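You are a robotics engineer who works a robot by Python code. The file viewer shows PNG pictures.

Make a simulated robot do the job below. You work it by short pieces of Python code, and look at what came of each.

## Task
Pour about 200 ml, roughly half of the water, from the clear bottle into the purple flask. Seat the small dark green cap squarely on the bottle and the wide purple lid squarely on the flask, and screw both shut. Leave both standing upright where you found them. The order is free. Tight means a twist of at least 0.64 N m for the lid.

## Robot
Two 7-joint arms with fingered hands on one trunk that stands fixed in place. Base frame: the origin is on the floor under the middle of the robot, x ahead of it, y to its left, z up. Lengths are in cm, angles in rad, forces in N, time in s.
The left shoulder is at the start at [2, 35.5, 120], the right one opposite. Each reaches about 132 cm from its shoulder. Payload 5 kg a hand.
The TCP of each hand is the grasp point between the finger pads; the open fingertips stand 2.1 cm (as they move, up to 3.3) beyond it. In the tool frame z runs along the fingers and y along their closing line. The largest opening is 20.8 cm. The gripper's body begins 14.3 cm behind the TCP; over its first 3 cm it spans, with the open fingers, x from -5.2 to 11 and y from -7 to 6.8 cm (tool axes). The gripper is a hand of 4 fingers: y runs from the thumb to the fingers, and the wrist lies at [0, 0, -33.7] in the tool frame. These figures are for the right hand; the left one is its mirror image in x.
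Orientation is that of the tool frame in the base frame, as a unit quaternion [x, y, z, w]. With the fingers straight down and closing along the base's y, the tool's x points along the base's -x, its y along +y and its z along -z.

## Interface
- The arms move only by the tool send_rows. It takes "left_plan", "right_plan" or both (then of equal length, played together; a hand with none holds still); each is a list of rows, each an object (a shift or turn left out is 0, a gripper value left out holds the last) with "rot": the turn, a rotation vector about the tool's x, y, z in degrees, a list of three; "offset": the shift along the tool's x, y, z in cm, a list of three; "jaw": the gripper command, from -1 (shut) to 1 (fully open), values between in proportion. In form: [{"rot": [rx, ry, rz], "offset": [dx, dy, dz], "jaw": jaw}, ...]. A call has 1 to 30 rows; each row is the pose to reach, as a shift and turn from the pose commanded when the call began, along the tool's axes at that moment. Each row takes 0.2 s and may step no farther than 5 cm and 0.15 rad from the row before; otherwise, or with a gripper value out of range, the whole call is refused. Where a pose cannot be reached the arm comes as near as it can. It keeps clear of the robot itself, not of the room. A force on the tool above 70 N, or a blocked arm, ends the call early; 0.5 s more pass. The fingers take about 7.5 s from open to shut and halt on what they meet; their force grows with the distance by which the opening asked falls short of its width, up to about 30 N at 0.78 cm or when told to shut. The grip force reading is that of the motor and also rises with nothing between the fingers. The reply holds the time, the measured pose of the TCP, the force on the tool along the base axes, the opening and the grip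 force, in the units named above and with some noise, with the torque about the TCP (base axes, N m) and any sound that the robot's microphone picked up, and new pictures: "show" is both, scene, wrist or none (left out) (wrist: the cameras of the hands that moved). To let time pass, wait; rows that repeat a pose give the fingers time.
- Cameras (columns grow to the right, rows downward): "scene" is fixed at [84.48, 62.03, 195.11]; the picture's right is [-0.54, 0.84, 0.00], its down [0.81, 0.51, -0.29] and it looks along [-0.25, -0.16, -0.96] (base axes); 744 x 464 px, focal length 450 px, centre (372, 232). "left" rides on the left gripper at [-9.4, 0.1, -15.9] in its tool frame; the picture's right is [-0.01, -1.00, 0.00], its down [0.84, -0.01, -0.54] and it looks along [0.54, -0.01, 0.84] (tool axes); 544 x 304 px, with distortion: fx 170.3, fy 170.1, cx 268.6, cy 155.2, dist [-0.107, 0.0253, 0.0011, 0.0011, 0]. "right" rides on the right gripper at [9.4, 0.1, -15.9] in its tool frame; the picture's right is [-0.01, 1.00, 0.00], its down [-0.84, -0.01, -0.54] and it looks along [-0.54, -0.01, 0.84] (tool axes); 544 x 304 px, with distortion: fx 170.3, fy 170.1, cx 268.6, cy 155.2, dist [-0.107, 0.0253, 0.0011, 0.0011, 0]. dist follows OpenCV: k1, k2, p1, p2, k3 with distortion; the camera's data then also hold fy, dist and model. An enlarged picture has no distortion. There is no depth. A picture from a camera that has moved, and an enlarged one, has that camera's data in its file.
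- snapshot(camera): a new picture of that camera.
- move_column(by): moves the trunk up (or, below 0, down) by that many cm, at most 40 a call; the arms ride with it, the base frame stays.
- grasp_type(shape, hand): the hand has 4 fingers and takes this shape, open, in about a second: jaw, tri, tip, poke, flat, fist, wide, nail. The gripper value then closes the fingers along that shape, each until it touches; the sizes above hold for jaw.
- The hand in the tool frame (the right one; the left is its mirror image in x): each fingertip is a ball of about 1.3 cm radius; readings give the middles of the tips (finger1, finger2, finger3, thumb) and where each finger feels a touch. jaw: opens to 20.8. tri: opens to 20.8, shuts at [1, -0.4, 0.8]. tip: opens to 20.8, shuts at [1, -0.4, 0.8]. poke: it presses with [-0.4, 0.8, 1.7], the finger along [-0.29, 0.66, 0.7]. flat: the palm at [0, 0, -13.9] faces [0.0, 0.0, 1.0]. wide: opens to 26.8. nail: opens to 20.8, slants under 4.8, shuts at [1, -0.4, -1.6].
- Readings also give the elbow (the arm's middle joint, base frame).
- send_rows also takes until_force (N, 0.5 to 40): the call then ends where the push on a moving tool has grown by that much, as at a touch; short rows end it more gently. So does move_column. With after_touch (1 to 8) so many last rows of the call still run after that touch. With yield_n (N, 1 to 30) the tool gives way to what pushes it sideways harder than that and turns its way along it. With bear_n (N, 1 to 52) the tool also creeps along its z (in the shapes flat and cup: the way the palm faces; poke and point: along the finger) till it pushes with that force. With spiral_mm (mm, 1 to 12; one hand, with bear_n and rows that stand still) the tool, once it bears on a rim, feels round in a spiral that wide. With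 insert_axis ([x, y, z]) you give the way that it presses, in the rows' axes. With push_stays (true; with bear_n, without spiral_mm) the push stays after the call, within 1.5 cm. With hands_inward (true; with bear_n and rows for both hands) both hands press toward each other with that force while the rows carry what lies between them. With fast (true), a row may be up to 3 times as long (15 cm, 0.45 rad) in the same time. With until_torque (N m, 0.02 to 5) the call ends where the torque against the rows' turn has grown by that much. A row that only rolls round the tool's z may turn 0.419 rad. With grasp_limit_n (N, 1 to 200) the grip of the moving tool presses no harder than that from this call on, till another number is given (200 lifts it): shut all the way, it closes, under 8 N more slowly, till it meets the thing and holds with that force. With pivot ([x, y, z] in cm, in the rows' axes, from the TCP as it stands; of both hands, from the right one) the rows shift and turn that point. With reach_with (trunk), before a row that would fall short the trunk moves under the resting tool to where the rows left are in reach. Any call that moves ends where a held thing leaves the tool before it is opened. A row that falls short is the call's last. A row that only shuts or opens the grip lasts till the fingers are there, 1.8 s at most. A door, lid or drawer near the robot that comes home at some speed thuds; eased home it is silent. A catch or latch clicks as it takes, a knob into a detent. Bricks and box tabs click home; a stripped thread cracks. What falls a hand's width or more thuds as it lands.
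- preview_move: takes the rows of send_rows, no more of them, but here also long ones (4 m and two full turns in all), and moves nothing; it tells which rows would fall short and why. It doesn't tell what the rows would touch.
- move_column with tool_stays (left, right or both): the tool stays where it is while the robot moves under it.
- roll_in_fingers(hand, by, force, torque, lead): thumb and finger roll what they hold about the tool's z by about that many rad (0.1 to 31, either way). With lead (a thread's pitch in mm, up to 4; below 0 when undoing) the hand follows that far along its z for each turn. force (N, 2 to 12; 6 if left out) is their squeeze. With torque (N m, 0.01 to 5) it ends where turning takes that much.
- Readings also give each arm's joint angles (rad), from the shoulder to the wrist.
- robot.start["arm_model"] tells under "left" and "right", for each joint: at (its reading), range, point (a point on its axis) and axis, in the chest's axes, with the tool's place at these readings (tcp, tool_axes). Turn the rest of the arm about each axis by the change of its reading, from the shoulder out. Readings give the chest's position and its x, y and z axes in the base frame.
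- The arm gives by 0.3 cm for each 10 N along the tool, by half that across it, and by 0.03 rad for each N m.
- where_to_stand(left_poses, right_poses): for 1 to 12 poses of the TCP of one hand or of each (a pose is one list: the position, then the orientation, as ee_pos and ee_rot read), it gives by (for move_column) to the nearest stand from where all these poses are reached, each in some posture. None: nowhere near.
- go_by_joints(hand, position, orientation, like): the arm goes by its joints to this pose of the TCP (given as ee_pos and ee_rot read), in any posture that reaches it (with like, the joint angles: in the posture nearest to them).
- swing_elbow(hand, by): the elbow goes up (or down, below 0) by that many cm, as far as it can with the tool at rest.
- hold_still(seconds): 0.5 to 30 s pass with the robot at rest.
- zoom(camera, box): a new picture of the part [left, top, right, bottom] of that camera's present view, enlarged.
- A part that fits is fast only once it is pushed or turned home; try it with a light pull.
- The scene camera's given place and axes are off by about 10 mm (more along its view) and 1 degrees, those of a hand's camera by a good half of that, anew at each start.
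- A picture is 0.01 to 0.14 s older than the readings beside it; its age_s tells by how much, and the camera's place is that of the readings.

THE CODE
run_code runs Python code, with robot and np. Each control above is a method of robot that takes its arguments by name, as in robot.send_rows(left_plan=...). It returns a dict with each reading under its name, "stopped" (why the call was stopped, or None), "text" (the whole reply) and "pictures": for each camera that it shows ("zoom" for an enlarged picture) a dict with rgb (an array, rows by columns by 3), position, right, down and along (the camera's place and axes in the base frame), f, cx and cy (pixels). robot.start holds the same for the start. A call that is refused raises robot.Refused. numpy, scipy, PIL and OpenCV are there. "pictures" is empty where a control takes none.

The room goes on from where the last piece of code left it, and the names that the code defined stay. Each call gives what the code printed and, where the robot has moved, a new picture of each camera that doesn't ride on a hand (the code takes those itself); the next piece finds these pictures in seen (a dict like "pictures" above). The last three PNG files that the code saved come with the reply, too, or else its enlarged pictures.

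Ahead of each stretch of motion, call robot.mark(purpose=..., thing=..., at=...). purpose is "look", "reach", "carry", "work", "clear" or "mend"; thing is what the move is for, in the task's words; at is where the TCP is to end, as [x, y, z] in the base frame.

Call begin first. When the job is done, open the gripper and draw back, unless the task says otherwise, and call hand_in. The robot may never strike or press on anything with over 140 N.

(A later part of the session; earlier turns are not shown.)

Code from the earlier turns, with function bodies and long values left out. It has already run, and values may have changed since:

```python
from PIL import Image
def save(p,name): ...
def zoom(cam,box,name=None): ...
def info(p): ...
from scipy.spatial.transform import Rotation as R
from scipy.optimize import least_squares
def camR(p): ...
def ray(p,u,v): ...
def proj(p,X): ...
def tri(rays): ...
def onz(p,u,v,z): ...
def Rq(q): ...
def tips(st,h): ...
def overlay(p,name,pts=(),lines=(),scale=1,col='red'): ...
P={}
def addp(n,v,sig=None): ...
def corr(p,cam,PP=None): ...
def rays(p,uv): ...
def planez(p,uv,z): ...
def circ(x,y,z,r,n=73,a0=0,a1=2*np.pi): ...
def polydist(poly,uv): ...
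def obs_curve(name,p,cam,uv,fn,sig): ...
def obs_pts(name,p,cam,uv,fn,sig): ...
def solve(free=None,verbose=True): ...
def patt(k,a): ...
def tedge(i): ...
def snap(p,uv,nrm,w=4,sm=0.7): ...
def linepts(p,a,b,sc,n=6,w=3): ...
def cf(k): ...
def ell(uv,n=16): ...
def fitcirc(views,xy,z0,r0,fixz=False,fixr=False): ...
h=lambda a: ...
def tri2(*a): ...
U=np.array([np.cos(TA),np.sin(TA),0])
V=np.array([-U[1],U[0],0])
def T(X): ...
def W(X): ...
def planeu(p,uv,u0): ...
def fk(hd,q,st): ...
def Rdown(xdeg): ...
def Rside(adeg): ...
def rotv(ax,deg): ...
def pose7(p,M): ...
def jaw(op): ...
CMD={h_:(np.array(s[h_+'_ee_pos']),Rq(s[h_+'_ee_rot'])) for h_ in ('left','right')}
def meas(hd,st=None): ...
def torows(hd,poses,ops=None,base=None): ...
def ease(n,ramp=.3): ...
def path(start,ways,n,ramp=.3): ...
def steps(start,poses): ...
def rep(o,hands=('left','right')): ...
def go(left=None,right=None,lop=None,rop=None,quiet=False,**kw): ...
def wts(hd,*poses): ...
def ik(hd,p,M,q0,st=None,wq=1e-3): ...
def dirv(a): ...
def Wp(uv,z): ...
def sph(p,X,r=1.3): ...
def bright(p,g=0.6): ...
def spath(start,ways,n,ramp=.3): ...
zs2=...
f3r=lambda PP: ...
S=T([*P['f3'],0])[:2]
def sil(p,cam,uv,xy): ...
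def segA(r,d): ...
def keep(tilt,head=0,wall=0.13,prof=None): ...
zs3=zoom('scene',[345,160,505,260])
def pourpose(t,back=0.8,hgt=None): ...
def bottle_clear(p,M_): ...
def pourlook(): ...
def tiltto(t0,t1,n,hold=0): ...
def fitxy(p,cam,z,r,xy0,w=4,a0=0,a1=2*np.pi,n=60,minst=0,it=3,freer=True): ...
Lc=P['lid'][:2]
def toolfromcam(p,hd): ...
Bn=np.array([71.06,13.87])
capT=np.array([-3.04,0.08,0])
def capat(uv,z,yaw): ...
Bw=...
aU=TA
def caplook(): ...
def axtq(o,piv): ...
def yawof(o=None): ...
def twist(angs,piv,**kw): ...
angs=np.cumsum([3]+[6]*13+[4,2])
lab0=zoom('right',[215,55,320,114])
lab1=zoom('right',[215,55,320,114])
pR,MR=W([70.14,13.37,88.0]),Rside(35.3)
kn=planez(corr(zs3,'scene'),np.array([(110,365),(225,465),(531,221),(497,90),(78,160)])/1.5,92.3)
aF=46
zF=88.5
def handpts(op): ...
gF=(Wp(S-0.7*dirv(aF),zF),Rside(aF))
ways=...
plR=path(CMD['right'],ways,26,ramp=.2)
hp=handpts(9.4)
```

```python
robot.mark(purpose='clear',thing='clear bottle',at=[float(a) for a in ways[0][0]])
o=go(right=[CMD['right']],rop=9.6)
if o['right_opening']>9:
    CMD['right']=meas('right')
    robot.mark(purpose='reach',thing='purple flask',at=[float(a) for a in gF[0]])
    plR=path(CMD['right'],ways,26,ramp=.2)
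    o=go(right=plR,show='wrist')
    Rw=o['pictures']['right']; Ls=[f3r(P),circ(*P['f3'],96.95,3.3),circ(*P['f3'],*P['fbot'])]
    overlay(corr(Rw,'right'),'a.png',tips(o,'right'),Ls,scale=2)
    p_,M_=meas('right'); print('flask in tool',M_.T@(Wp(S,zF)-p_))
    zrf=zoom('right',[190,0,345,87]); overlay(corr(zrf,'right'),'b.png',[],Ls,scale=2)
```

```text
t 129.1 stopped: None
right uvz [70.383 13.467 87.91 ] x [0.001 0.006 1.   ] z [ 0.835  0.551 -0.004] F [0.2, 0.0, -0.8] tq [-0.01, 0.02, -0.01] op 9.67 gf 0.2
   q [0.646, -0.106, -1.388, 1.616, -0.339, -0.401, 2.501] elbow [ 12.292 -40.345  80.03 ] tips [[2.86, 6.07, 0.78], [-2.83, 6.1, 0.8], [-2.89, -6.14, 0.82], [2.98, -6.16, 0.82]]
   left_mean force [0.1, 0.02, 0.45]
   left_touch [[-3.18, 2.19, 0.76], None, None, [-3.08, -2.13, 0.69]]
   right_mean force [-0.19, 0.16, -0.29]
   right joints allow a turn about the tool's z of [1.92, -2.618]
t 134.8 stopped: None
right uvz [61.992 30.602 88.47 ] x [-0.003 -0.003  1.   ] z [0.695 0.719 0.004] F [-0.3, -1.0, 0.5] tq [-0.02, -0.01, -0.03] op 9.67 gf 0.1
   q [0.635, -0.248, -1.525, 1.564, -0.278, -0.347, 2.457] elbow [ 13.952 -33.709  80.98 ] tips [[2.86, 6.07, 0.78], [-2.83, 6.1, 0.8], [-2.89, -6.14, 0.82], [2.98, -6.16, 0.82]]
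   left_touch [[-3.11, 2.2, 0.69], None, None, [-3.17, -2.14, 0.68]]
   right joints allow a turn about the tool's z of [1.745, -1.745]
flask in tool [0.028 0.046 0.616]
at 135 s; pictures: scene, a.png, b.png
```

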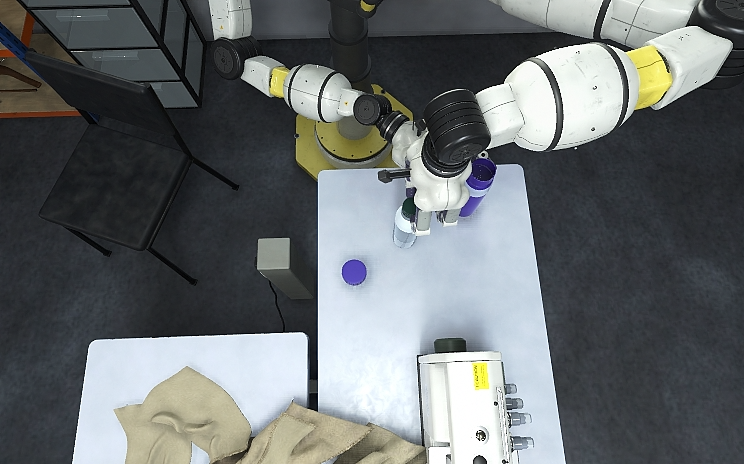

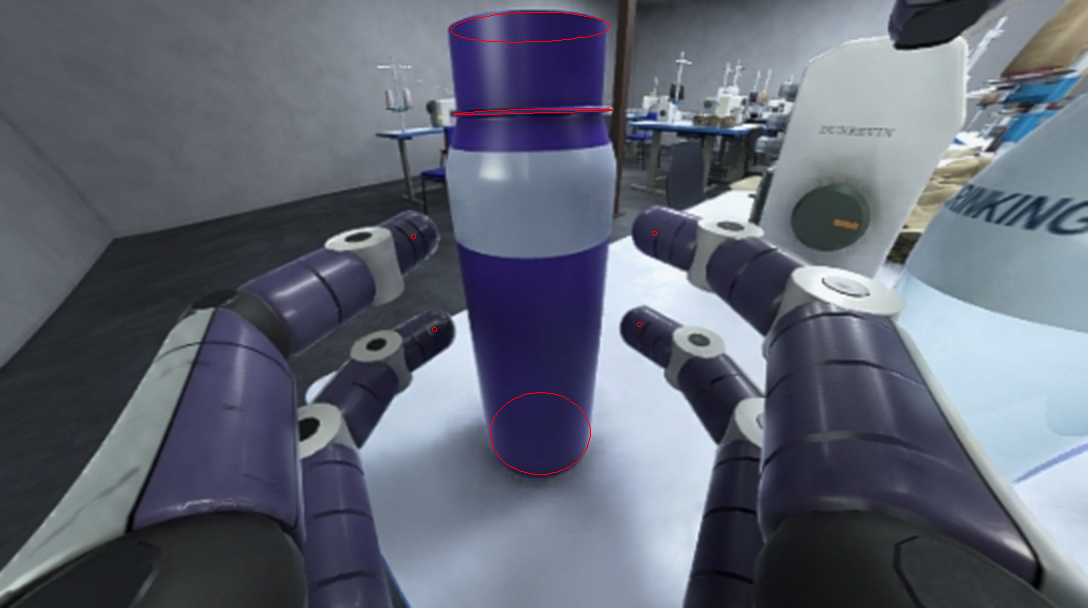

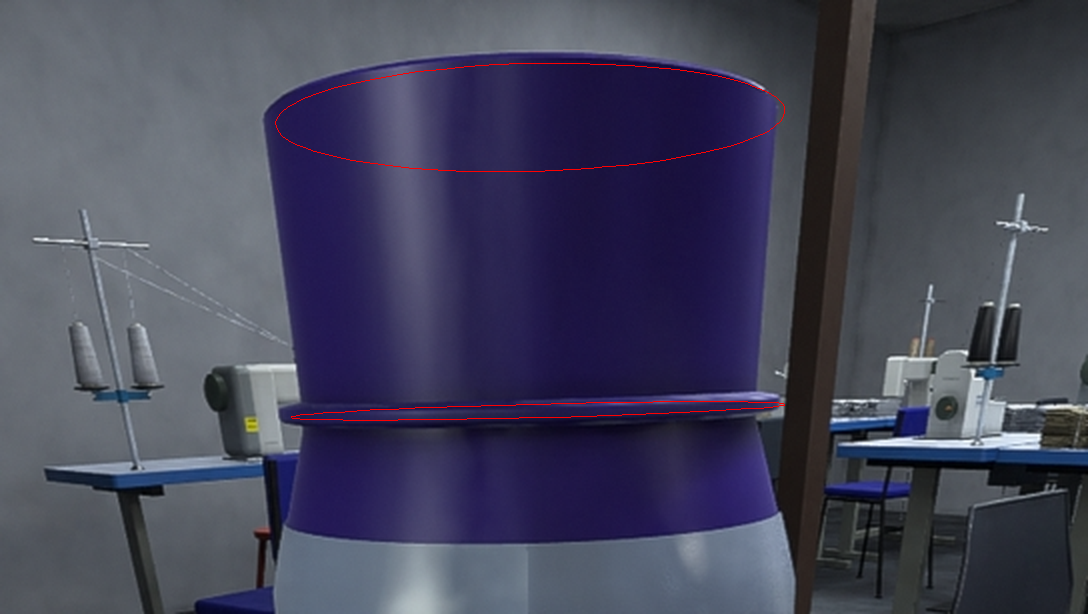

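```python
o=go(right=[CMD['right']]*3,rop=0)
zrf=zoom('right',[190,0,345,87]); overlay(corr(zrf,'right'),'b.png',[],Ls,scale=2)
Lt=T(P['lid'][:3])[:2]; yL=240
pL,ML=meas('left'); CMD['left']=(pL,ML)
robot.mark(purpose='clear',thing='small dark green cap',at=[float(a) for a in pL+[0,0,4.5]])
o=go(left=[CMD['left']],lop=6.6)
pl=path(CMD['left'],[(pL+[0,0,4.2],Rdown(95)),(W([75,9,107]),Rdown(135)),(Wp(Lt+[-.3,.5],99),Rdown(205)),(Wp(Lt,81.5),Rdown(yL))],28,ramp=.2); print(steps(CMD['left'],pl))
def lefthand(op):
    y=op/2+1.3; J=np.array([[y,1.0],[y+2.2,-1.7],[8.8+(op-8.4)*.3,-7.1],[5,-14]]); out=[]
    for a_,b_ in zip(J[:-1],J[1:]): out+=list(np.linspace(a_,b_,6))
    return np.array([[sx*2.9,sy*a_[0],a_[1]] for a_ in out for sx in (1,-1) for sy in (1,-1)]+[[-9.6,1,-15.7],[-9.6,-1,-15.7],[4.2,4,-15.5],[4.2,-4,-15.5]])
def cylclear(pts,xy,r,top): return round(float(np.hypot(np.maximum(np.linalg.norm(pts[:,:2]-xy,axis=1)-r,0),np.maximum(pts[:,2]-top,0)).min()-1.4),1)
print([min(cylclear(lefthand(6.6)@M_.T+p,Bw,2.2,101.1),cylclear(lefthand(6.6)@M_.T+p,Bw,3.35,96)) for p,M_ in pl])
print(robot.preview_move(left_plan=torows('left',pl))['text'])
```

```text
t 137.1 stopped: None
right uvz [61.995 30.624 88.48 ] x [-0.001 -0.003  1.   ] z [0.697 0.717 0.003] F [0.1, 1.6, 0.4] tq [0.07, -0.01, 0.01] op 6.76 gf 30.3
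   q [0.634, -0.248, -1.524, 1.562, -0.278, -0.347, 2.457] elbow [ 14.269 -33.442  81.06 ] tips [[2.84, 4.59, 0.83], [-2.98, 4.57, 0.87], [-2.88, -4.5, 0.78], [3.05, -4.46, 0.8]]
   left_mean force [-0.1, 0.13, 1.95]
   left_touch [[-3.2, 2.26, 0.64], None, None, [-3.17, -2.12, 0.81]]
   right_mean force [-0.12, 0.46, 0.04]
   right_touch [[3.06, 3.69, 0.47], [-2.86, 3.71, 0.54], [-2.9, -3.57, 0.49], [2.97, -3.62, 0.55]]
   right joints allow a turn about the tool's z of [1.745, -1.745]
t 138.4 stopped: None
left uvz [ 71.023  16.958 101.27 ] x [-0.074  0.997 -0.011] z [-0.003 -0.011 -1.   ] F [-0.4, 0.1, -0.4] tq [0.06, 0.06, -0.03] op 6.55 gf 0.1
   q [-0.384, 1.878, 0.571, 2.166, -1.236, 1.538, -1.733] elbow [ 56.889  62.04  134.94 ] tips [[-2.93, 4.67, 0.82], [2.97, 4.57, 0.92], [2.89, -4.44, 0.8], [-3.02, -4.59, 0.99]]
   left_mean force [0.01, 0.01, 0.97]
   right_mean force [-0.55, 1.1, 0.59]
   right_touch [[3.03, 3.59, 0.51], [-2.9, 3.68, 0.52], [-2.91, -3.6, 0.51], [3.04, -3.56, 0.45]]
   left joints allow a turn about the tool's z of [1.222, -5.061]
(np.float64(3.15), 0.15)
[0.8, 1.2, 2.4, 2.9, 3.1, 3.5, 3.4, 3.7, 4.3, 4.3, 4.2, 4.1, 4.1, 4.3, 4.7, 5.0, 5.0, 5.2, 5.5, 5.7, 5.8, 5.5, 4.6, 3.8, 3.8, 3.8, 3.8, 3.9]
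every row is in reach
left fingertips at the last pose, as now bent (base frame): [[61.9, 48.3, 80.6], [62.4, 42.5, 80.5], [71.4, 43.2, 80.5], [71.1, 49.1, 80.4]]
at 138 s; pictures: scene, b.png
```

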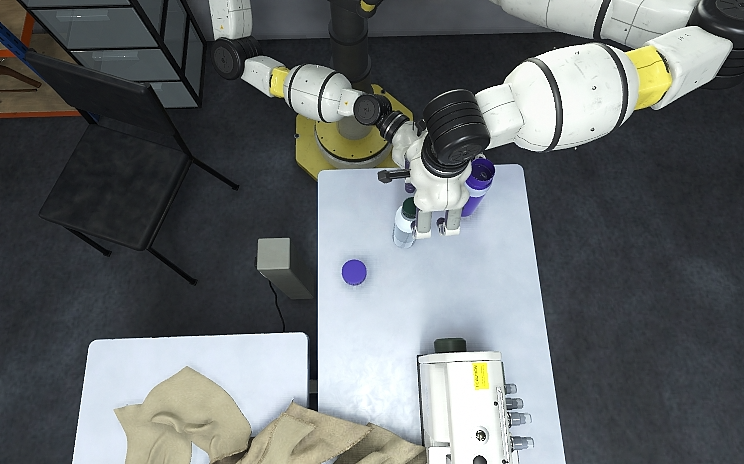

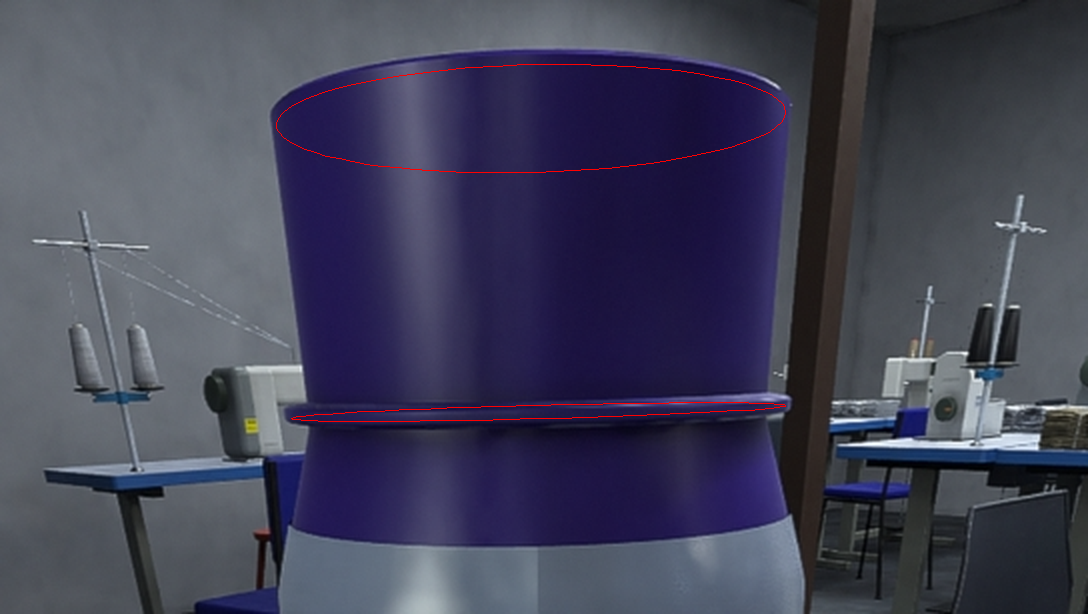

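```python
robot.mark(purpose='reach',thing='wide purple lid',at=[float(a) for a in Wp(Lt,78.5)])
pl=path(CMD['left'],[(pL+[0,0,4.2],Rdown(97)),(W([75,9,107]),Rdown(135)),(Wp(Lt+[-.3,.5],99),Rdown(198)),(Wp(Lt,81.5),Rdown(yL))],29,ramp=.2); print(steps(CMD['left'],pl))
o=go(left=pl)
zc=zoom('left',[195,85,345,170]); c=corr(zc,'left')
x,e,n=fitxy(zc,'left',78.81,3.28,Lc,w=8); print(T([x[0],x[1],0]),x[2],e,n)
p_,M_=toolfromcam(zc,'left'); print('tool',T(p_),'lid in tool',M_.T@(np.array([x[0],x[1],78.81])-p_))
overlay(bright(c),'a.png',tips(o,'left'),[circ(x[0],x[1],78.81,x[2])],scale=2)
zs6=zoom('scene',[430,145,530,207]); overlay(corr(zs6,'scene'),'b.png',lines=[f3r(P)],scale=1.5)
```

```text
(np.float64(2.78), 0.128)
t 144.7 stopped: None
left uvz [80.749 -0.282 81.59 ] x [-0.501 -0.866  0.001] z [-0.004  0.001 -1.   ] F [0.6, -0.1, -0.5] tq [0.02, 0.04, 0.0] op 6.55 gf 0.0
   q [-0.897, 2.423, 0.496, 1.829, -1.145, 0.934, 0.771] elbow [ 67.059  36.087 142.02 ] tips [[-2.93, 4.67, 0.82], [2.97, 4.57, 0.92], [2.87, -4.62, 0.84], [-3.02, -4.59, 0.99]]
   right_touch [[2.98, 3.66, 0.55], [-2.88, 3.7, 0.53], [-2.85, -3.57, 0.51], [2.94, -3.68, 0.47]]
   left joints allow a turn about the tool's z of [3.84, -2.269]
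[80.947 -0.287  0.   ] 3.292408387319582 0.17 60
tool [80.642 -0.298 81.526] lid in tool [-0.17  -0.273  2.714]
at 145 s; pictures: scene, a.png, b.png
```

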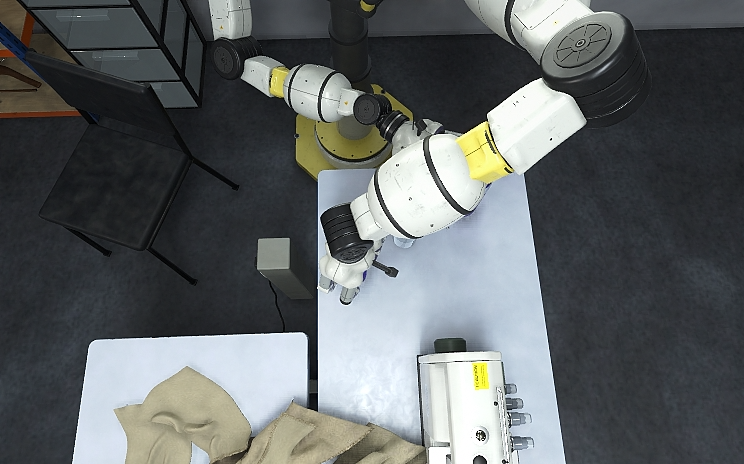

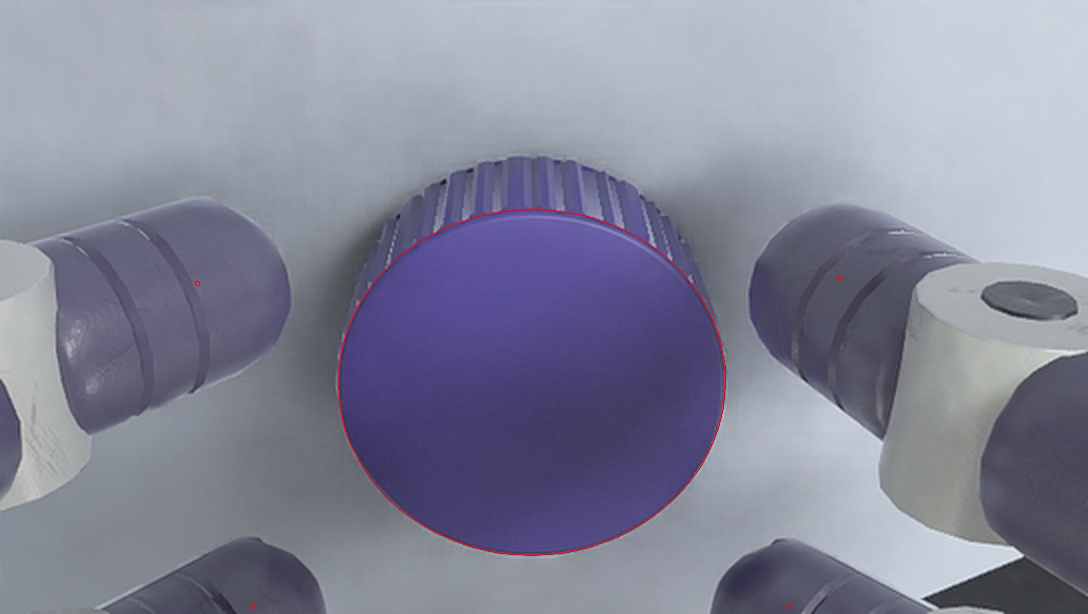

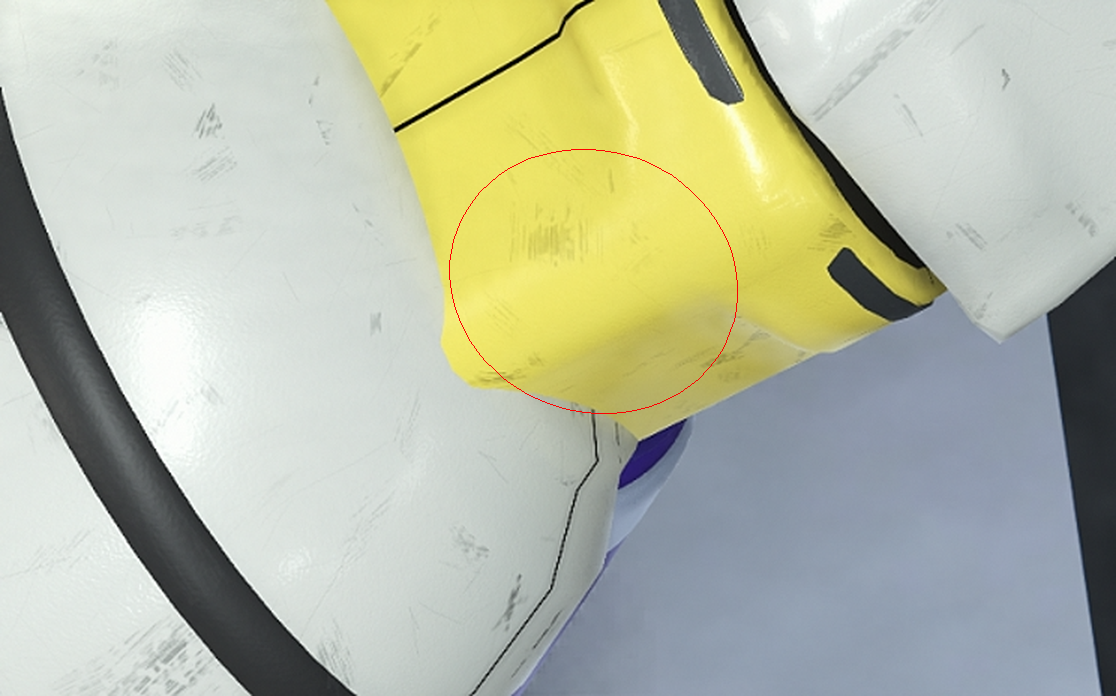

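```python
CMD['left']=(W([80.72,-0.29,81.56]),CMD['left'][1]@R.from_rotvec(0.5*R.from_matrix(CMD['left'][1].T@meas('left')[1]).as_rotvec()).as_matrix())
gL=(W([80.96,-0.28,78.5]),Rdown(yL))
o=go(left=path(CMD['left'],[gL],7),lop=5.4,until_force=4)
o=go(left=[CMD['left']]*4,lop=0)
zc=zoom('left',[195,95,345,180]); c=corr(zc,'left')
x,e,n=fitxy(zc,'left',78.81,3.29,Lc,w=8); print(T([x[0],x[1],0]),x[2],e,n)
p_,M_=toolfromcam(zc,'left'); lidT=M_.T@(np.array([x[0],x[1],78.81])-p_); print('tool',T(p_),'lid in tool',lidT)
overlay(bright(c),'a.png',tips(o,'left'),[circ(x[0],x[1],78.81,x[2])],scale=2); zlid0=zc
zrf=zoom('right',[190,0,345,87])
def fit2(views,z,r,xy0):
    o_=least_squares(lambda y:np.concatenate([polydist(proj(corr(p,c),circ(y[0],y[1],y[2],r)),np.array(uv,float)) for p,c,uv in views]),[*xy0,z]); return o_.x
print('flask rim now',T(fit2([(zrf,'right',h([(271,116),(790,104),(530,49),(400,60),(660,54)]))],99.85,3.01,P['f3'])),'before',T(fit2([(zrf,'right',h([(264,120),(778,107),(522,52),(400,62),(660,58)]))],99.85,3.01,P['f3'])))
```

```text
t 147.0 stopped: stopped in row 7 (left hand): the force on the tool changed by as much as was asked; the commanded pose now lies on the row's line, as far along as the tool got
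left uvz [80.971 -0.276 78.45 ] x [-0.501 -0.866 -0.001] z [-0.     0.002 -1.   ] F [0.2, 0.2, 1.2] tq [-0.02, 0.02, 0.0] op 5.35 gf 0.1
   q [-0.942, 2.438, 0.48, 1.819, -1.171, 0.883, 0.784] elbow [ 68.03   34.764 140.86 ] tips [[-2.91, 3.98, 0.81], [2.88, 3.99, 0.76], [2.87, -3.82, 0.82], [-2.98, -3.98, 0.88]]
   left_touch [None, [3.09, 3.7, 2.41], None, None]
   right_touch [[2.99, 3.74, 0.51], [-2.87, 3.69, 0.43], [-2.91, -3.6, 0.52], [3.0, -3.63, 0.53]]
   left joints allow a turn about the tool's z of [3.84, -2.269]
   stopped in row 7 (left hand) the force on the tool changed by as much as was asked; the commanded pose now lies on the row's line, as far along as the tool got
t 148.8 stopped: None
left uvz [80.971 -0.276 78.43 ] x [-0.501 -0.866  0.   ] z [ 0.  0. -1.] F [0.6, -0.6, 0.4] tq [-0.02, 0.0, 0.02] op 3.74 gf 20.5
   q [-0.941, 2.438, 0.48, 1.82, -1.173, 0.881, 0.785] elbow [ 68.03   34.764 140.86 ] tips [[-2.99, 3.02, 0.72], [2.9, 3.01, 0.79], [2.9, -3.04, 0.75], [-3.0, -2.9, 0.84]]
   left_mean force [-0.03, 0.03, 0.59]
   left_touch [[-2.4, 2.34, 0.87], [2.22, 2.28, 0.79], [2.32, -2.3, 0.81], [-2.3, -2.21, 0.83]]
   right_mean force [-0.36, -0.34, 0.12]
   right_touch [[3.05, 3.68, 0.47], [-2.88, 3.7, 0.53], [-2.95, -3.55, 0.44], [3.01, -3.54, 0.49]]
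   left joints allow a turn about the tool's z of [3.84, -2.269]
[80.829 -0.314  0.   ] 3.2982491400514338 0.47 53
tool [80.882 -0.103 78.347] lid in tool [ 0.209 -0.061 -0.463]
flask rim now [62.248 30.818 99.896] before [62.236 30.971 99.897]
at 149 s; pictures: scene, a.png
```

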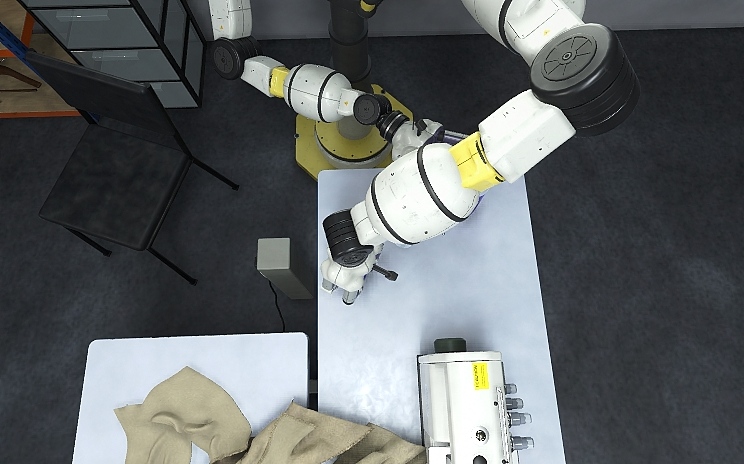

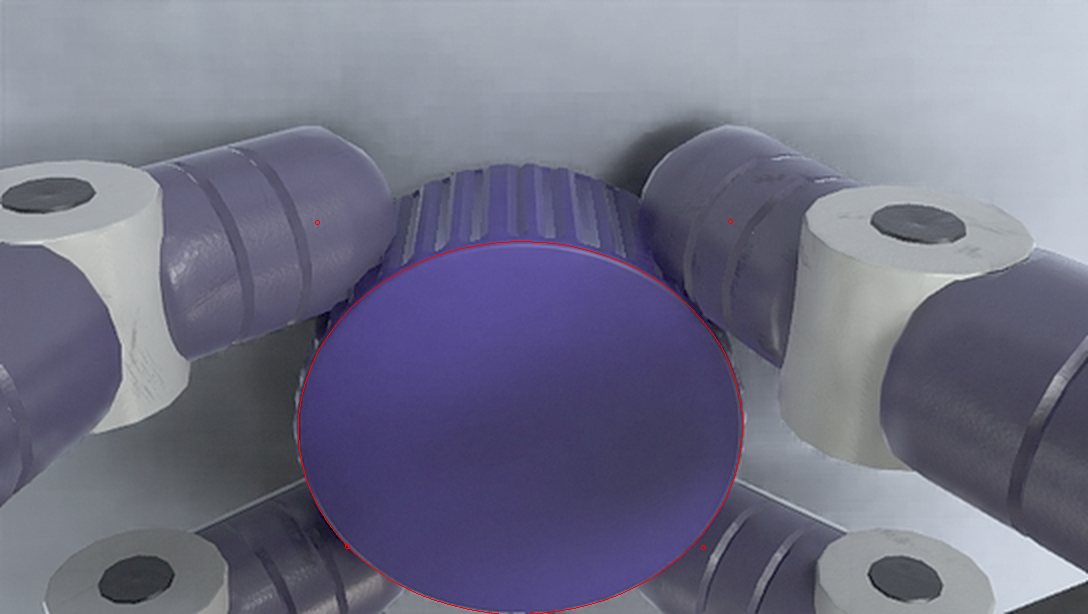

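```python
Sn=np.array([62.42,30.86]); yS=365
robot.mark(purpose='carry',thing='wide purple lid',at=[float(a) for a in Wp(Sn,100.3)])
CMD['left']=(W([80.95,-0.23,78.42]),Rdown(yL))
o=go(left=path(CMD['left'],[(W([80.95,-0.23,81.0]),Rdown(yL))],5))
zc=zoom('left',[195,95,345,180])
Image.fromarray(np.vstack([bright(zlid0)['rgb'],bright(zc)['rgb']]).astype(np.uint8)).resize((816,921)).save('a.png')
```

```text
t 150.2 stopped: None
left uvz [81.29  -0.059 80.99 ] x [-0.501 -0.866  0.   ] z [ 0.  0. -1.] F [-1.7, 1.0, -0.2] tq [-0.04, -0.04, -0.06] op 3.74 gf 20.4
   q [-0.901, 2.428, 0.483, 1.824, -1.148, 0.918, 0.768] elbow [ 67.104  35.57  142.16 ] tips [[-2.99, 3.02, 0.72], [2.9, 3.01, 0.79], [2.9, -3.04, 0.75], [-3.0, -2.9, 0.84]]
   left_touch [[-2.45, 2.31, 0.84], [2.31, 2.28, 0.79], [2.48, -2.37, 0.88], [-2.32, -2.16, 0.86]]
   right_touch [[2.98, 3.69, 0.51], [-2.85, 3.72, 0.45], [-2.88, -3.64, 0.51], [2.98, -3.6, 0.47]]
   left joints allow a turn about the tool's z of [3.84, -2.269]
at 150 s; pictures: scene, a.png
```

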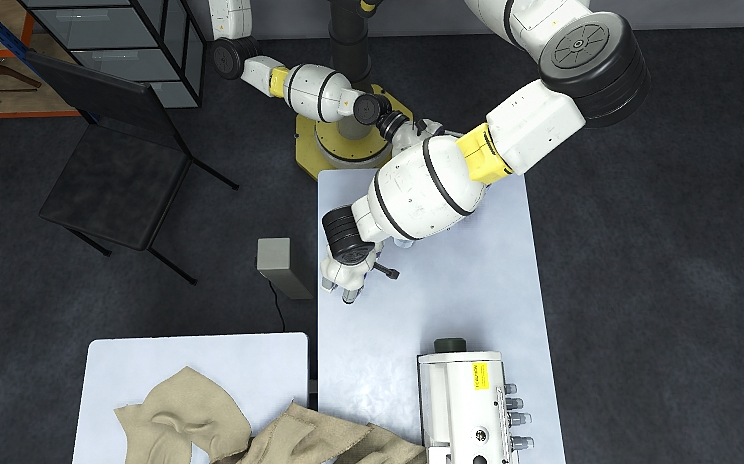

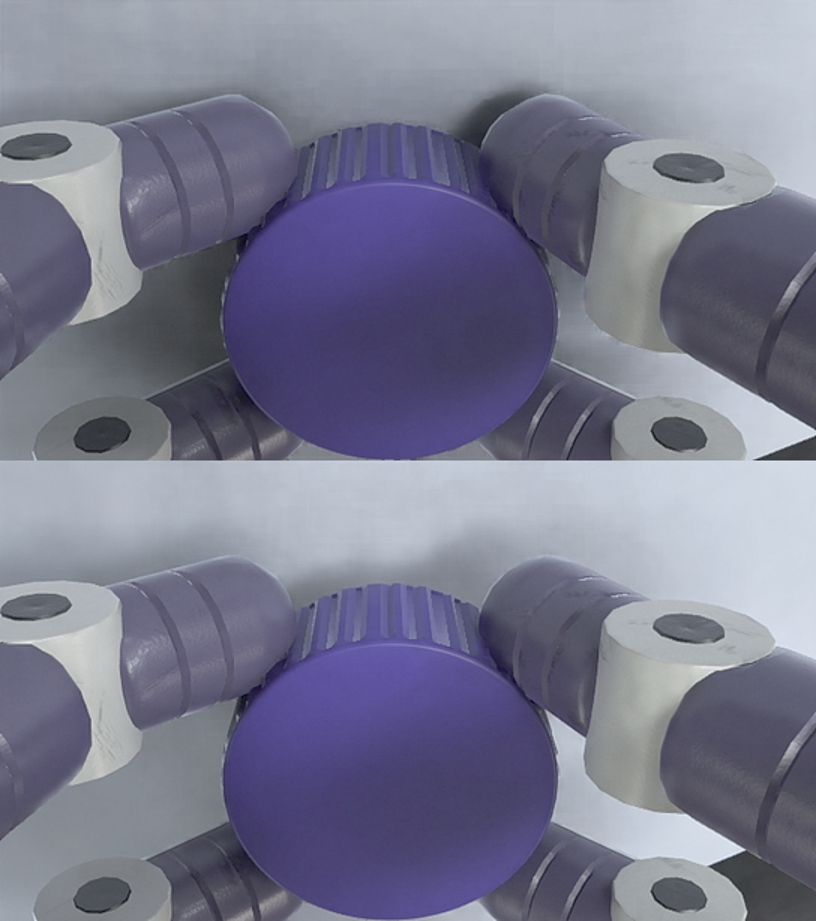

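```python
CMD['left']=(W([81.1,-0.15,81.0]),Rdown(yL))
pl=path(CMD['left'],[(W([81,0,99]),Rdown(270)),(W([77,7,107]),Rdown(300)),(W([66,25,107]),Rdown(352)),(Wp(Sn,103.1),Rdown(yS))],26); print(steps(CMD['left'],pl))
lidpts=np.r_[lefthand(3.7),circ(0,0,1.0,2,12)]
print([min(cylclear(lidpts@M_.T+p,Bw,2.2,101.1),cylclear(lidpts@M_.T+p,Bw,3.35,96),cylclear(lidpts@M_.T+p,P['f3'],3.1,99.9)) for p,M_ in pl])
pv=robot.preview_move(left_plan=torows('left',pl[1::2]+[(Wp(Sn,100),Rdown(yS-a)) for a in (0,40,80,120,160,200,240,280)]))['text']; print(pv)
def lidlook():
    zc=zoom('left',[195,85,345,170]); c=corr(zc,'left')
    p_,M_=toolfromcam(zc,'left'); print('tool',T(p_))
    overlay(bright(c),'a.png',[],[circ(*Wp(Sn,0)[:2],97.05,3.3)],scale=2)
    zrc=zoom('right',[190,0,345,87]); overlay(bright(corr(zrc,'right')),'b.png',scale=2)
    zs_=zoom('scene',[440,150,520,200]); overlay(bright(corr(zs_,'scene'),.8),'c.png',lines=[circ(*Wp(Sn,0)[:2],97.05,3.3)],scale=1.5)
    return zc,zrc,zs_
if pv.startswith('every'):
    o=go(left=pl); zc,zrc,zs7=lidlook()
```

```text
(np.float64(3.08), 0.129)
[4.6, 4.6, 4.6, 4.7, 4.9, 5.7, 6.5, 7.4, 8.3, 8.1, 7.1, 5.9, 5.0, 4.1, 3.5, 3.5, 3.5, 3.5, 3.7, 4.8, 4.6, 3.7, 2.6, 1.6, 1.0, 0.8]
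every row is in reach
left fingertips at the last pose, as now bent (base frame): [[38.0, 59.8, 99.2], [35.2, 64.8, 99.2], [29.9, 61.8, 99.2], [33.0, 56.8, 99.2]]
t 155.8 stopped: None
left uvz [ 62.596  30.793 103.07 ] x [0.996 0.087 0.005] z [ 0.004  0.007 -1.   ] F [0.4, 0.5, -0.1] tq [-0.03, 0.01, 0.0] op 3.7 gf 21.4
   q [0.456, 2.262, -0.398, 2.368, -1.028, 1.253, 2.674] elbow [ 35.591  67.49  149.89 ] tips [[-2.99, 3.02, 0.72], [2.9, 3.01, 0.79], [2.88, -3.12, 0.74], [-3.0, -2.9, 0.84]]
   left_touch [[-2.36, 2.29, 0.79], [2.25, 2.3, 0.82], [2.47, -2.32, 0.66], [-2.32, -2.17, 0.75]]
   right_touch [[2.91, 3.7, 0.5], [-2.89, 3.69, 0.5], [-2.89, -3.6, 0.48], [2.98, -3.58, 0.57]]
   left joints allow a turn about the tool's z of [5.934, -0.524]
tool [ 62.606  30.958 103.073]
at 156 s; pictures: scene, a.png, b.png, c.png
```

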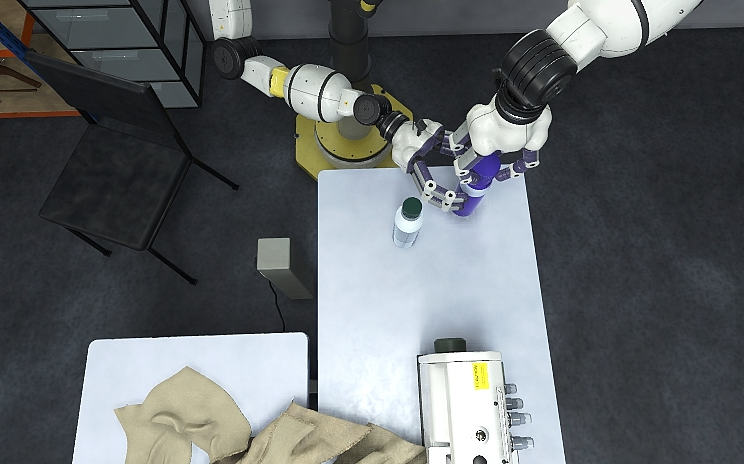

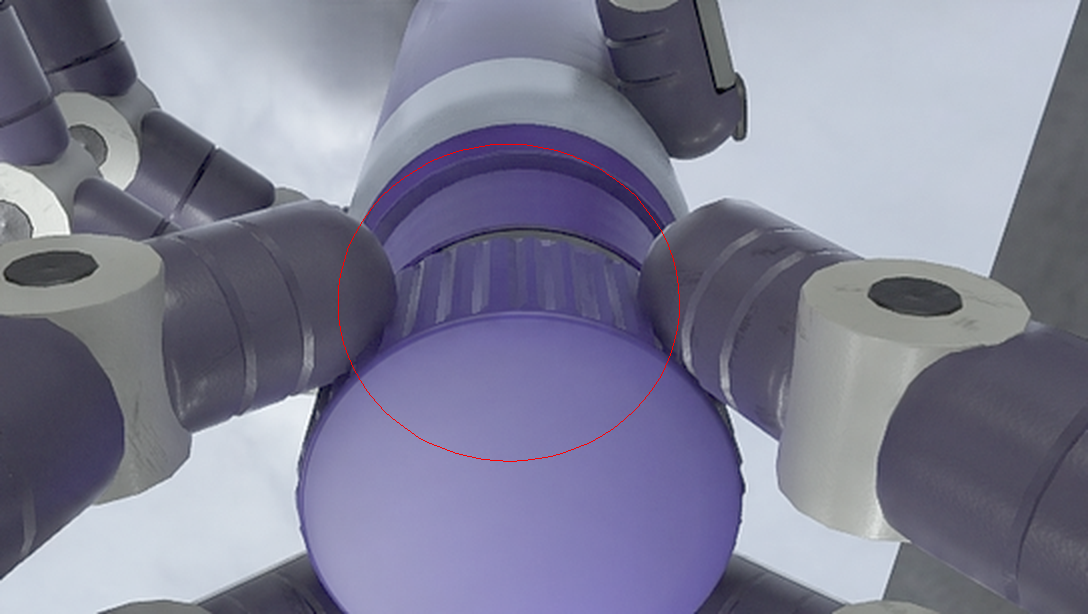

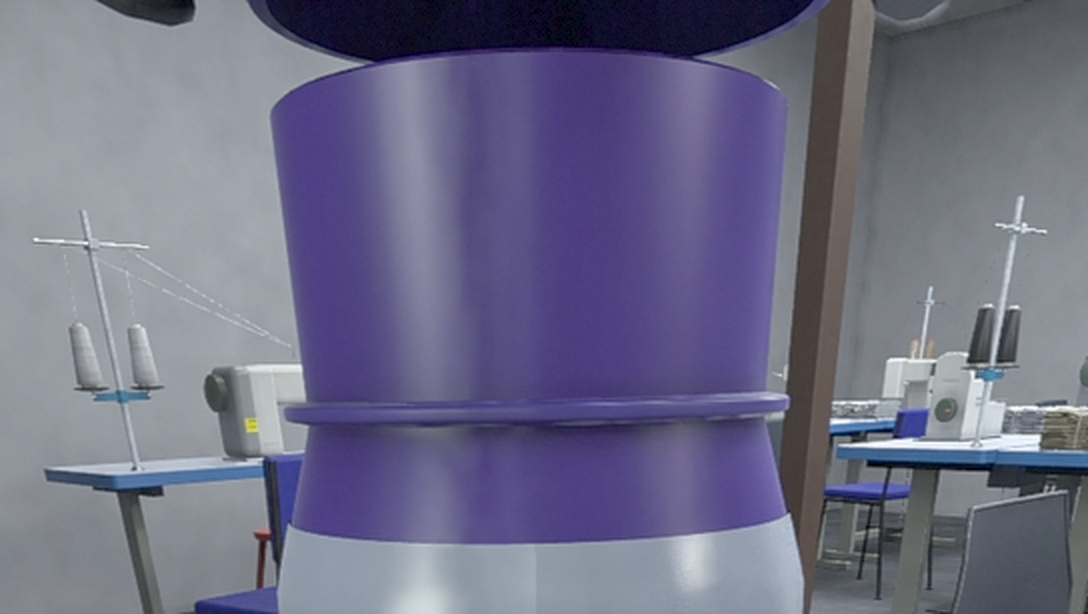

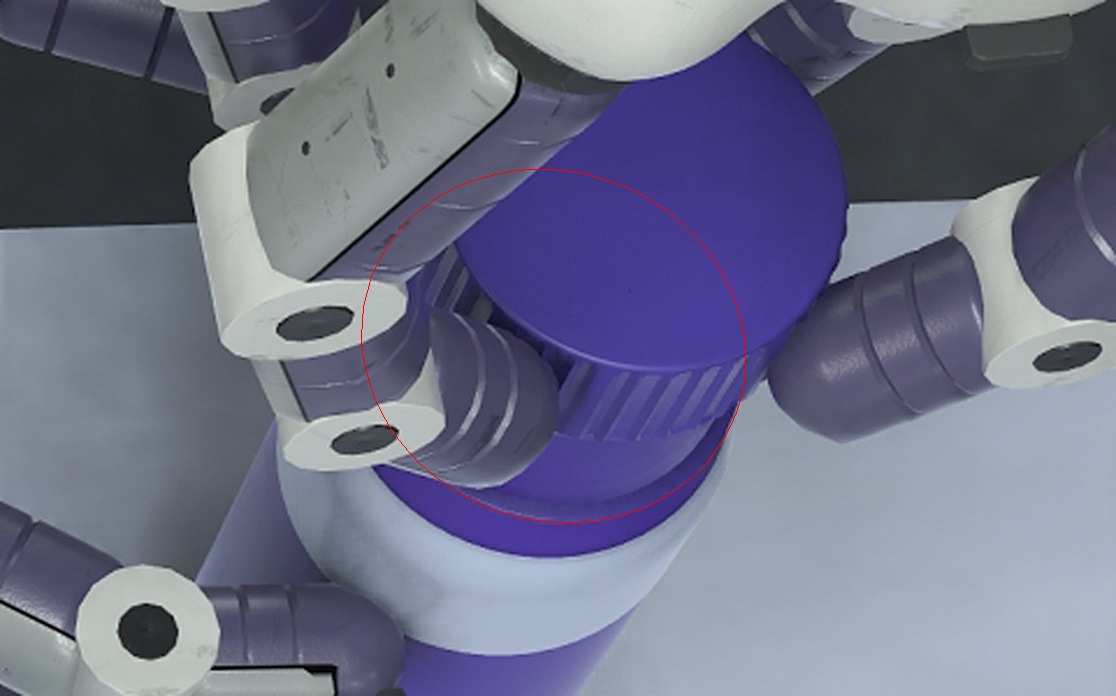

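```python
def fitc(views,z,r,xy0):
    o_=least_squares(lambda y:np.concatenate([polydist(proj(corr(p,c),circ(y[0],y[1],z,r)),np.array(uv,float)) for p,c,uv in views]),xy0); return T([*o_.x,z]),round(float(np.sqrt(np.mean(o_.fun**2))),2)
Sw=Wp(Sn,0)[:2]
p_,M_=toolfromcam(zc,'left')
print('L lid',T(p_+M_@(lidT+[0,0,2.8])),'by touch',T(p_+M_@np.array([-.04,.03,2.4])))
for z_,r_ in ((99.85,3.0),(95.66,3.41)):
    x,e,n=fitxy(zc,'left',z_,r_,Sw+.15*U[:2]+.1*V[:2],w=3,a0=aU+np.pi-.55,a1=aU+np.pi+.75,freer=False); print('L flask',z_,T([x[0],x[1],0]),e,n)
x,e,n=fitxy(zs7,'scene',95.66,3.41,Sw,w=5,a0=aU-1,a1=aU+.8,freer=False); print('S flask label',T([x[0],x[1],0]),e,n)
x,e,n=fitxy(zs2,'scene',95.66,3.41,Sw,w=3,a0=aU-1,a1=aU+.8,freer=False); print('S flask label before',T([x[0],x[1],0]),e,n,S)
print('S lid top',fitc([(zs7,'scene',np.array([(750,35),(812,100),(846,195),(457,243),(510,315),(670,372),(760,346)])/1.5)],103.45,3.3,Sw))
print('R lid bottom',fitc([(zrc,'right',h([(247,0),(832,0),(290,40),(365,64),(770,36),(700,59)]))],100.7,3.33,Sw),'R rim',fitc([(zrc,'right',h([(271,116),(790,104),(530,49),(400,60),(660,54)]))],99.88,3.01,Sw))
```

```text
L lid [ 62.826  31.053 100.739] by touch [ 62.586  30.941 100.673]
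L flask 99.85 [62.635 30.998  0.   ] 0.32 60
L flask 95.66 [62.519 31.098  0.   ] 0.17 60
S flask label [62.398 30.859  0.   ] 0.14 60
S flask label before [62.427 31.019  0.   ] 0.07 60 [62.453 31.013]
S lid top (array([ 62.447,  30.794, 103.45 ]), 1.12)
R lid bottom (array([ 61.572,  29.743, 100.7  ]), 3.52) R rim (array([62.191, 30.752, 99.88 ]), 0.54)
at 156 s; pictures: none, as the robot has not moved
```

```python
Sc=Sn+[-.06,.05]
zs_=[102.85,102.55,102.3,102.05,101.8,101.5,101.2,100.9,100.65,100.45,100.25,100.05,99.85,99.7]
o=go(left=[(Wp(Sc,z_),Rdown(yS)) for z_ in zs_],until_force=3); rep(o,['right'])
zc,zrc,zs7=lidlook()
```

```text
t 159.2 stopped: stopped in row 14 (left hand): the force on the tool changed by as much as was asked; the commanded pose now lies on the row's line, as far along as the tool got
left uvz [62.412 30.738 99.92 ] x [0.996 0.087 0.001] z [ 0.     0.008 -1.   ] F [-0.9, 0.3, 1.1] tq [-0.1, 0.06, 0.01] op 3.67 gf 21.2
   q [0.428, 2.244, -0.438, 2.395, -1.084, 1.201, 2.698] elbow [ 37.169  66.891 149.17 ] tips [[-2.99, 3.02, 0.72], [2.9, 3.01, 0.79], [2.88, -3.12, 0.74], [-3.0, -2.9, 0.84]]
   left_touch [[-2.37, 2.33, 0.86], [2.28, 2.32, 0.76], [2.43, -2.38, 0.71], [-2.37, -2.15, 0.77]]
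   right_touch [[3.04, 3.63, 0.48], [-2.93, 3.73, 0.48], [-2.89, -3.55, 0.48], [2.99, -3.61, 0.45]]
   left joints allow a turn about the tool's z of [5.934, -0.524]
   stopped in row 14 (left hand) the force on the tool changed by as much as was asked; the commanded pose now lies on the row's line, as far along as the tool got
t 159.2 stopped: stopped in row 14 (left hand): the force on the tool changed by as much as was asked; the commanded pose now lies on the row's line, as far along as the tool got
right uvz [62.016 30.585 88.47 ] x [-0.001 -0.002  1.   ] z [0.695 0.719 0.002] F [0.9, 1.0, -0.1] tq [0.04, -0.05, -0.03] op 6.77 gf 30.0
   q [0.632, -0.248, -1.524, 1.562, -0.278, -0.346, 2.454] elbow [ 14.409 -33.574  81.06 ] tips [[2.84, 4.59, 0.83], [-2.9, 4.55, 0.67], [-2.88, -4.5, 0.78], [3.05, -4.46, 0.8]]
   left_touch [[-2.37, 2.33, 0.86], [2.28, 2.32, 0.76], [2.43, -2.38, 0.71], [-2.37, -2.15, 0.77]]
   right_touch [[3.04, 3.63, 0.48], [-2.93, 3.73, 0.48], [-2.89, -3.55, 0.48], [2.99, -3.61, 0.45]]
   left joints allow a turn about the tool's z of [5.934, -0.524]
   stopped in row 14 (left hand) the force on the tool changed by as much as was asked; the commanded pose now lies on the row's line, as far along as the tool got
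tool [62.418 30.817 99.965]
at 159 s; pictures: scene, a.png, b.png, c.png
```

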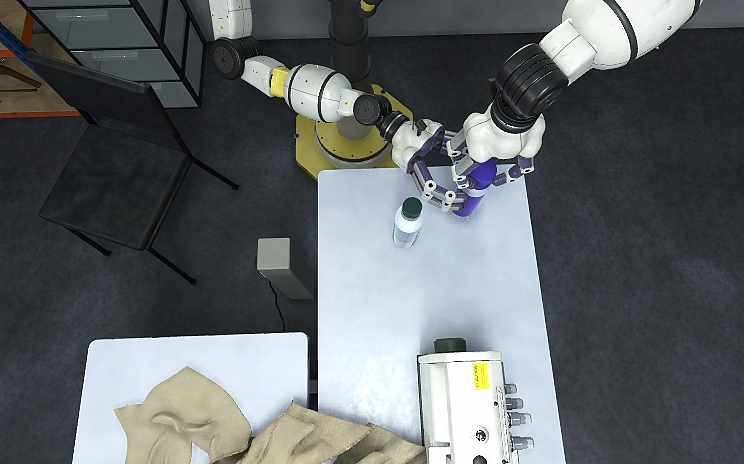

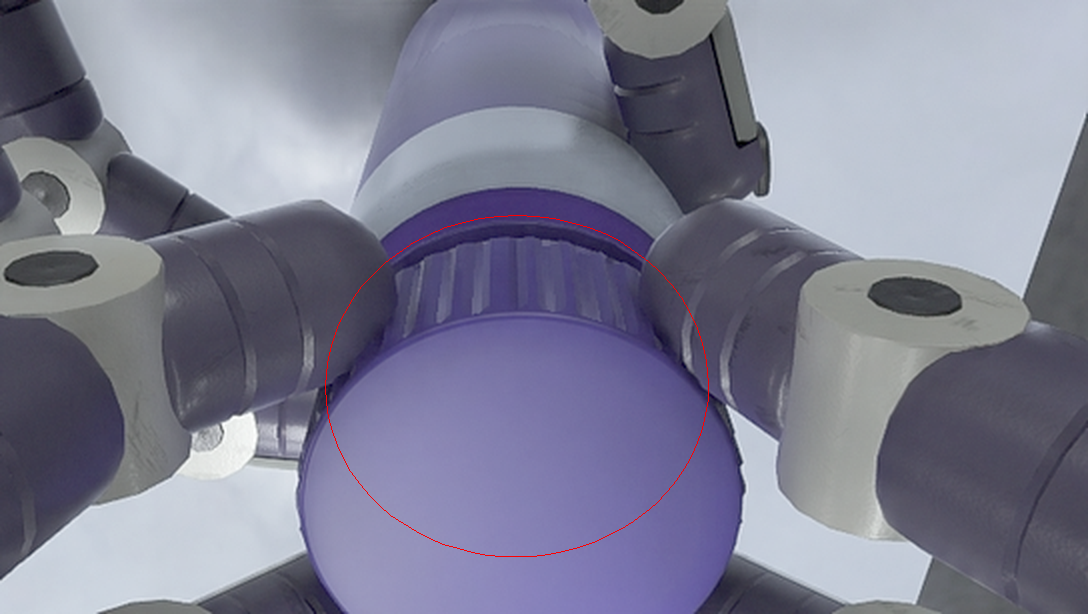

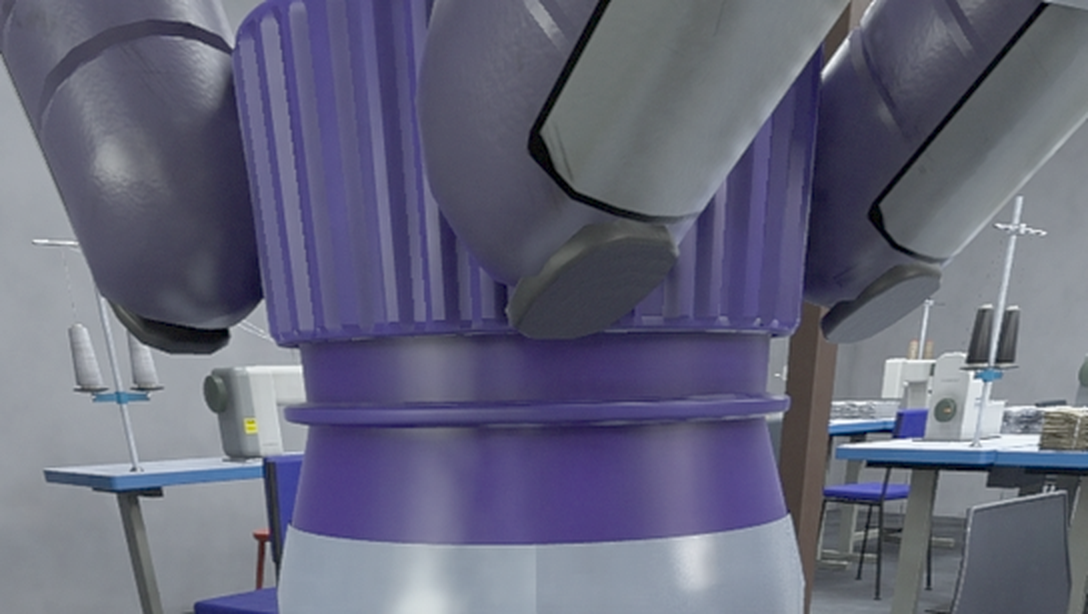

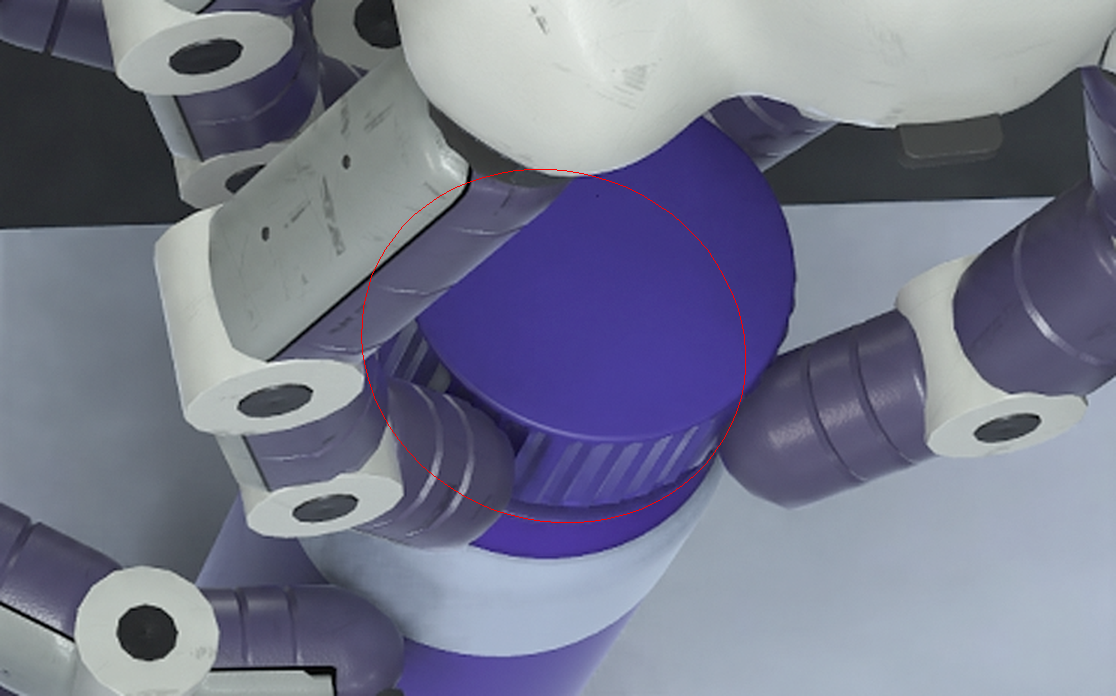

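```python
robot.mark(purpose='work',thing='wide purple lid',at=[float(a) for a in Wp(Sc,99.6)])
angs=np.cumsum([4,9]+[14]*14+[11,9]+[7]*12); print(angs[-1])
o=twist(angs,[0,0,0],bear_n=4,until_torque=0.5)
zc,zrc,zs7=lidlook()
```

```text
313
t 164.4 stopped: stopped in row 24 (left hand): the torque grew by the amount asked; the commanded pose is now the measured one
left uvz [62.408 30.801 99.52 ] x [-0.255  0.967 -0.003] z [-0.    -0.003 -1.   ] F [0.3, -1.1, 0.3] tq [-0.04, 0.05, -0.07] op 3.65 gf 30.0
   q [0.913, 1.88, -0.674, 2.395, -1.251, 1.602, -1.676] elbow [ 42.31   73.684 130.8  ] tips [[-2.99, 3.02, 0.72], [2.93, 2.97, 0.72], [2.87, -3.03, 0.71], [-3.0, -2.9, 0.84]]
right uvz [62.134 30.492 88.43 ] x [-0.003 -0.003  1.   ] z [0.711 0.704 0.004] F [-0.9, 0.3, -0.1] tq [-0.05, -0.01, 0.07] op 6.77 gf 29.6
   q [0.611, -0.251, -1.515, 1.564, -0.295, -0.36, 2.447] elbow [ 13.839 -32.867  80.58 ] tips [[2.91, 4.64, 0.68], [-2.93, 4.55, 0.74], [-2.87, -4.59, 0.78], [2.94, -4.59, 0.75]]
   left_touch [[-2.36, 2.29, 0.82], [2.32, 2.28, 0.64], [2.41, -2.33, 0.72], [-2.34, -2.27, 0.8]]
   right_touch [[3.01, 3.74, 0.47], [-2.9, 3.58, 0.48], [-2.86, -3.72, 0.49], [2.95, -3.66, 0.55]]
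   left joints allow a turn about the tool's z of [1.222, -5.061]
   stopped in row 24 (left hand) the torque grew by the amount asked; the commanded pose is now the measured one
yaw 104.75427607554894 axis torque -0.07
tool [62.369 30.828 99.638]
at 164 s; pictures: scene, a.png, b.png, c.png
```

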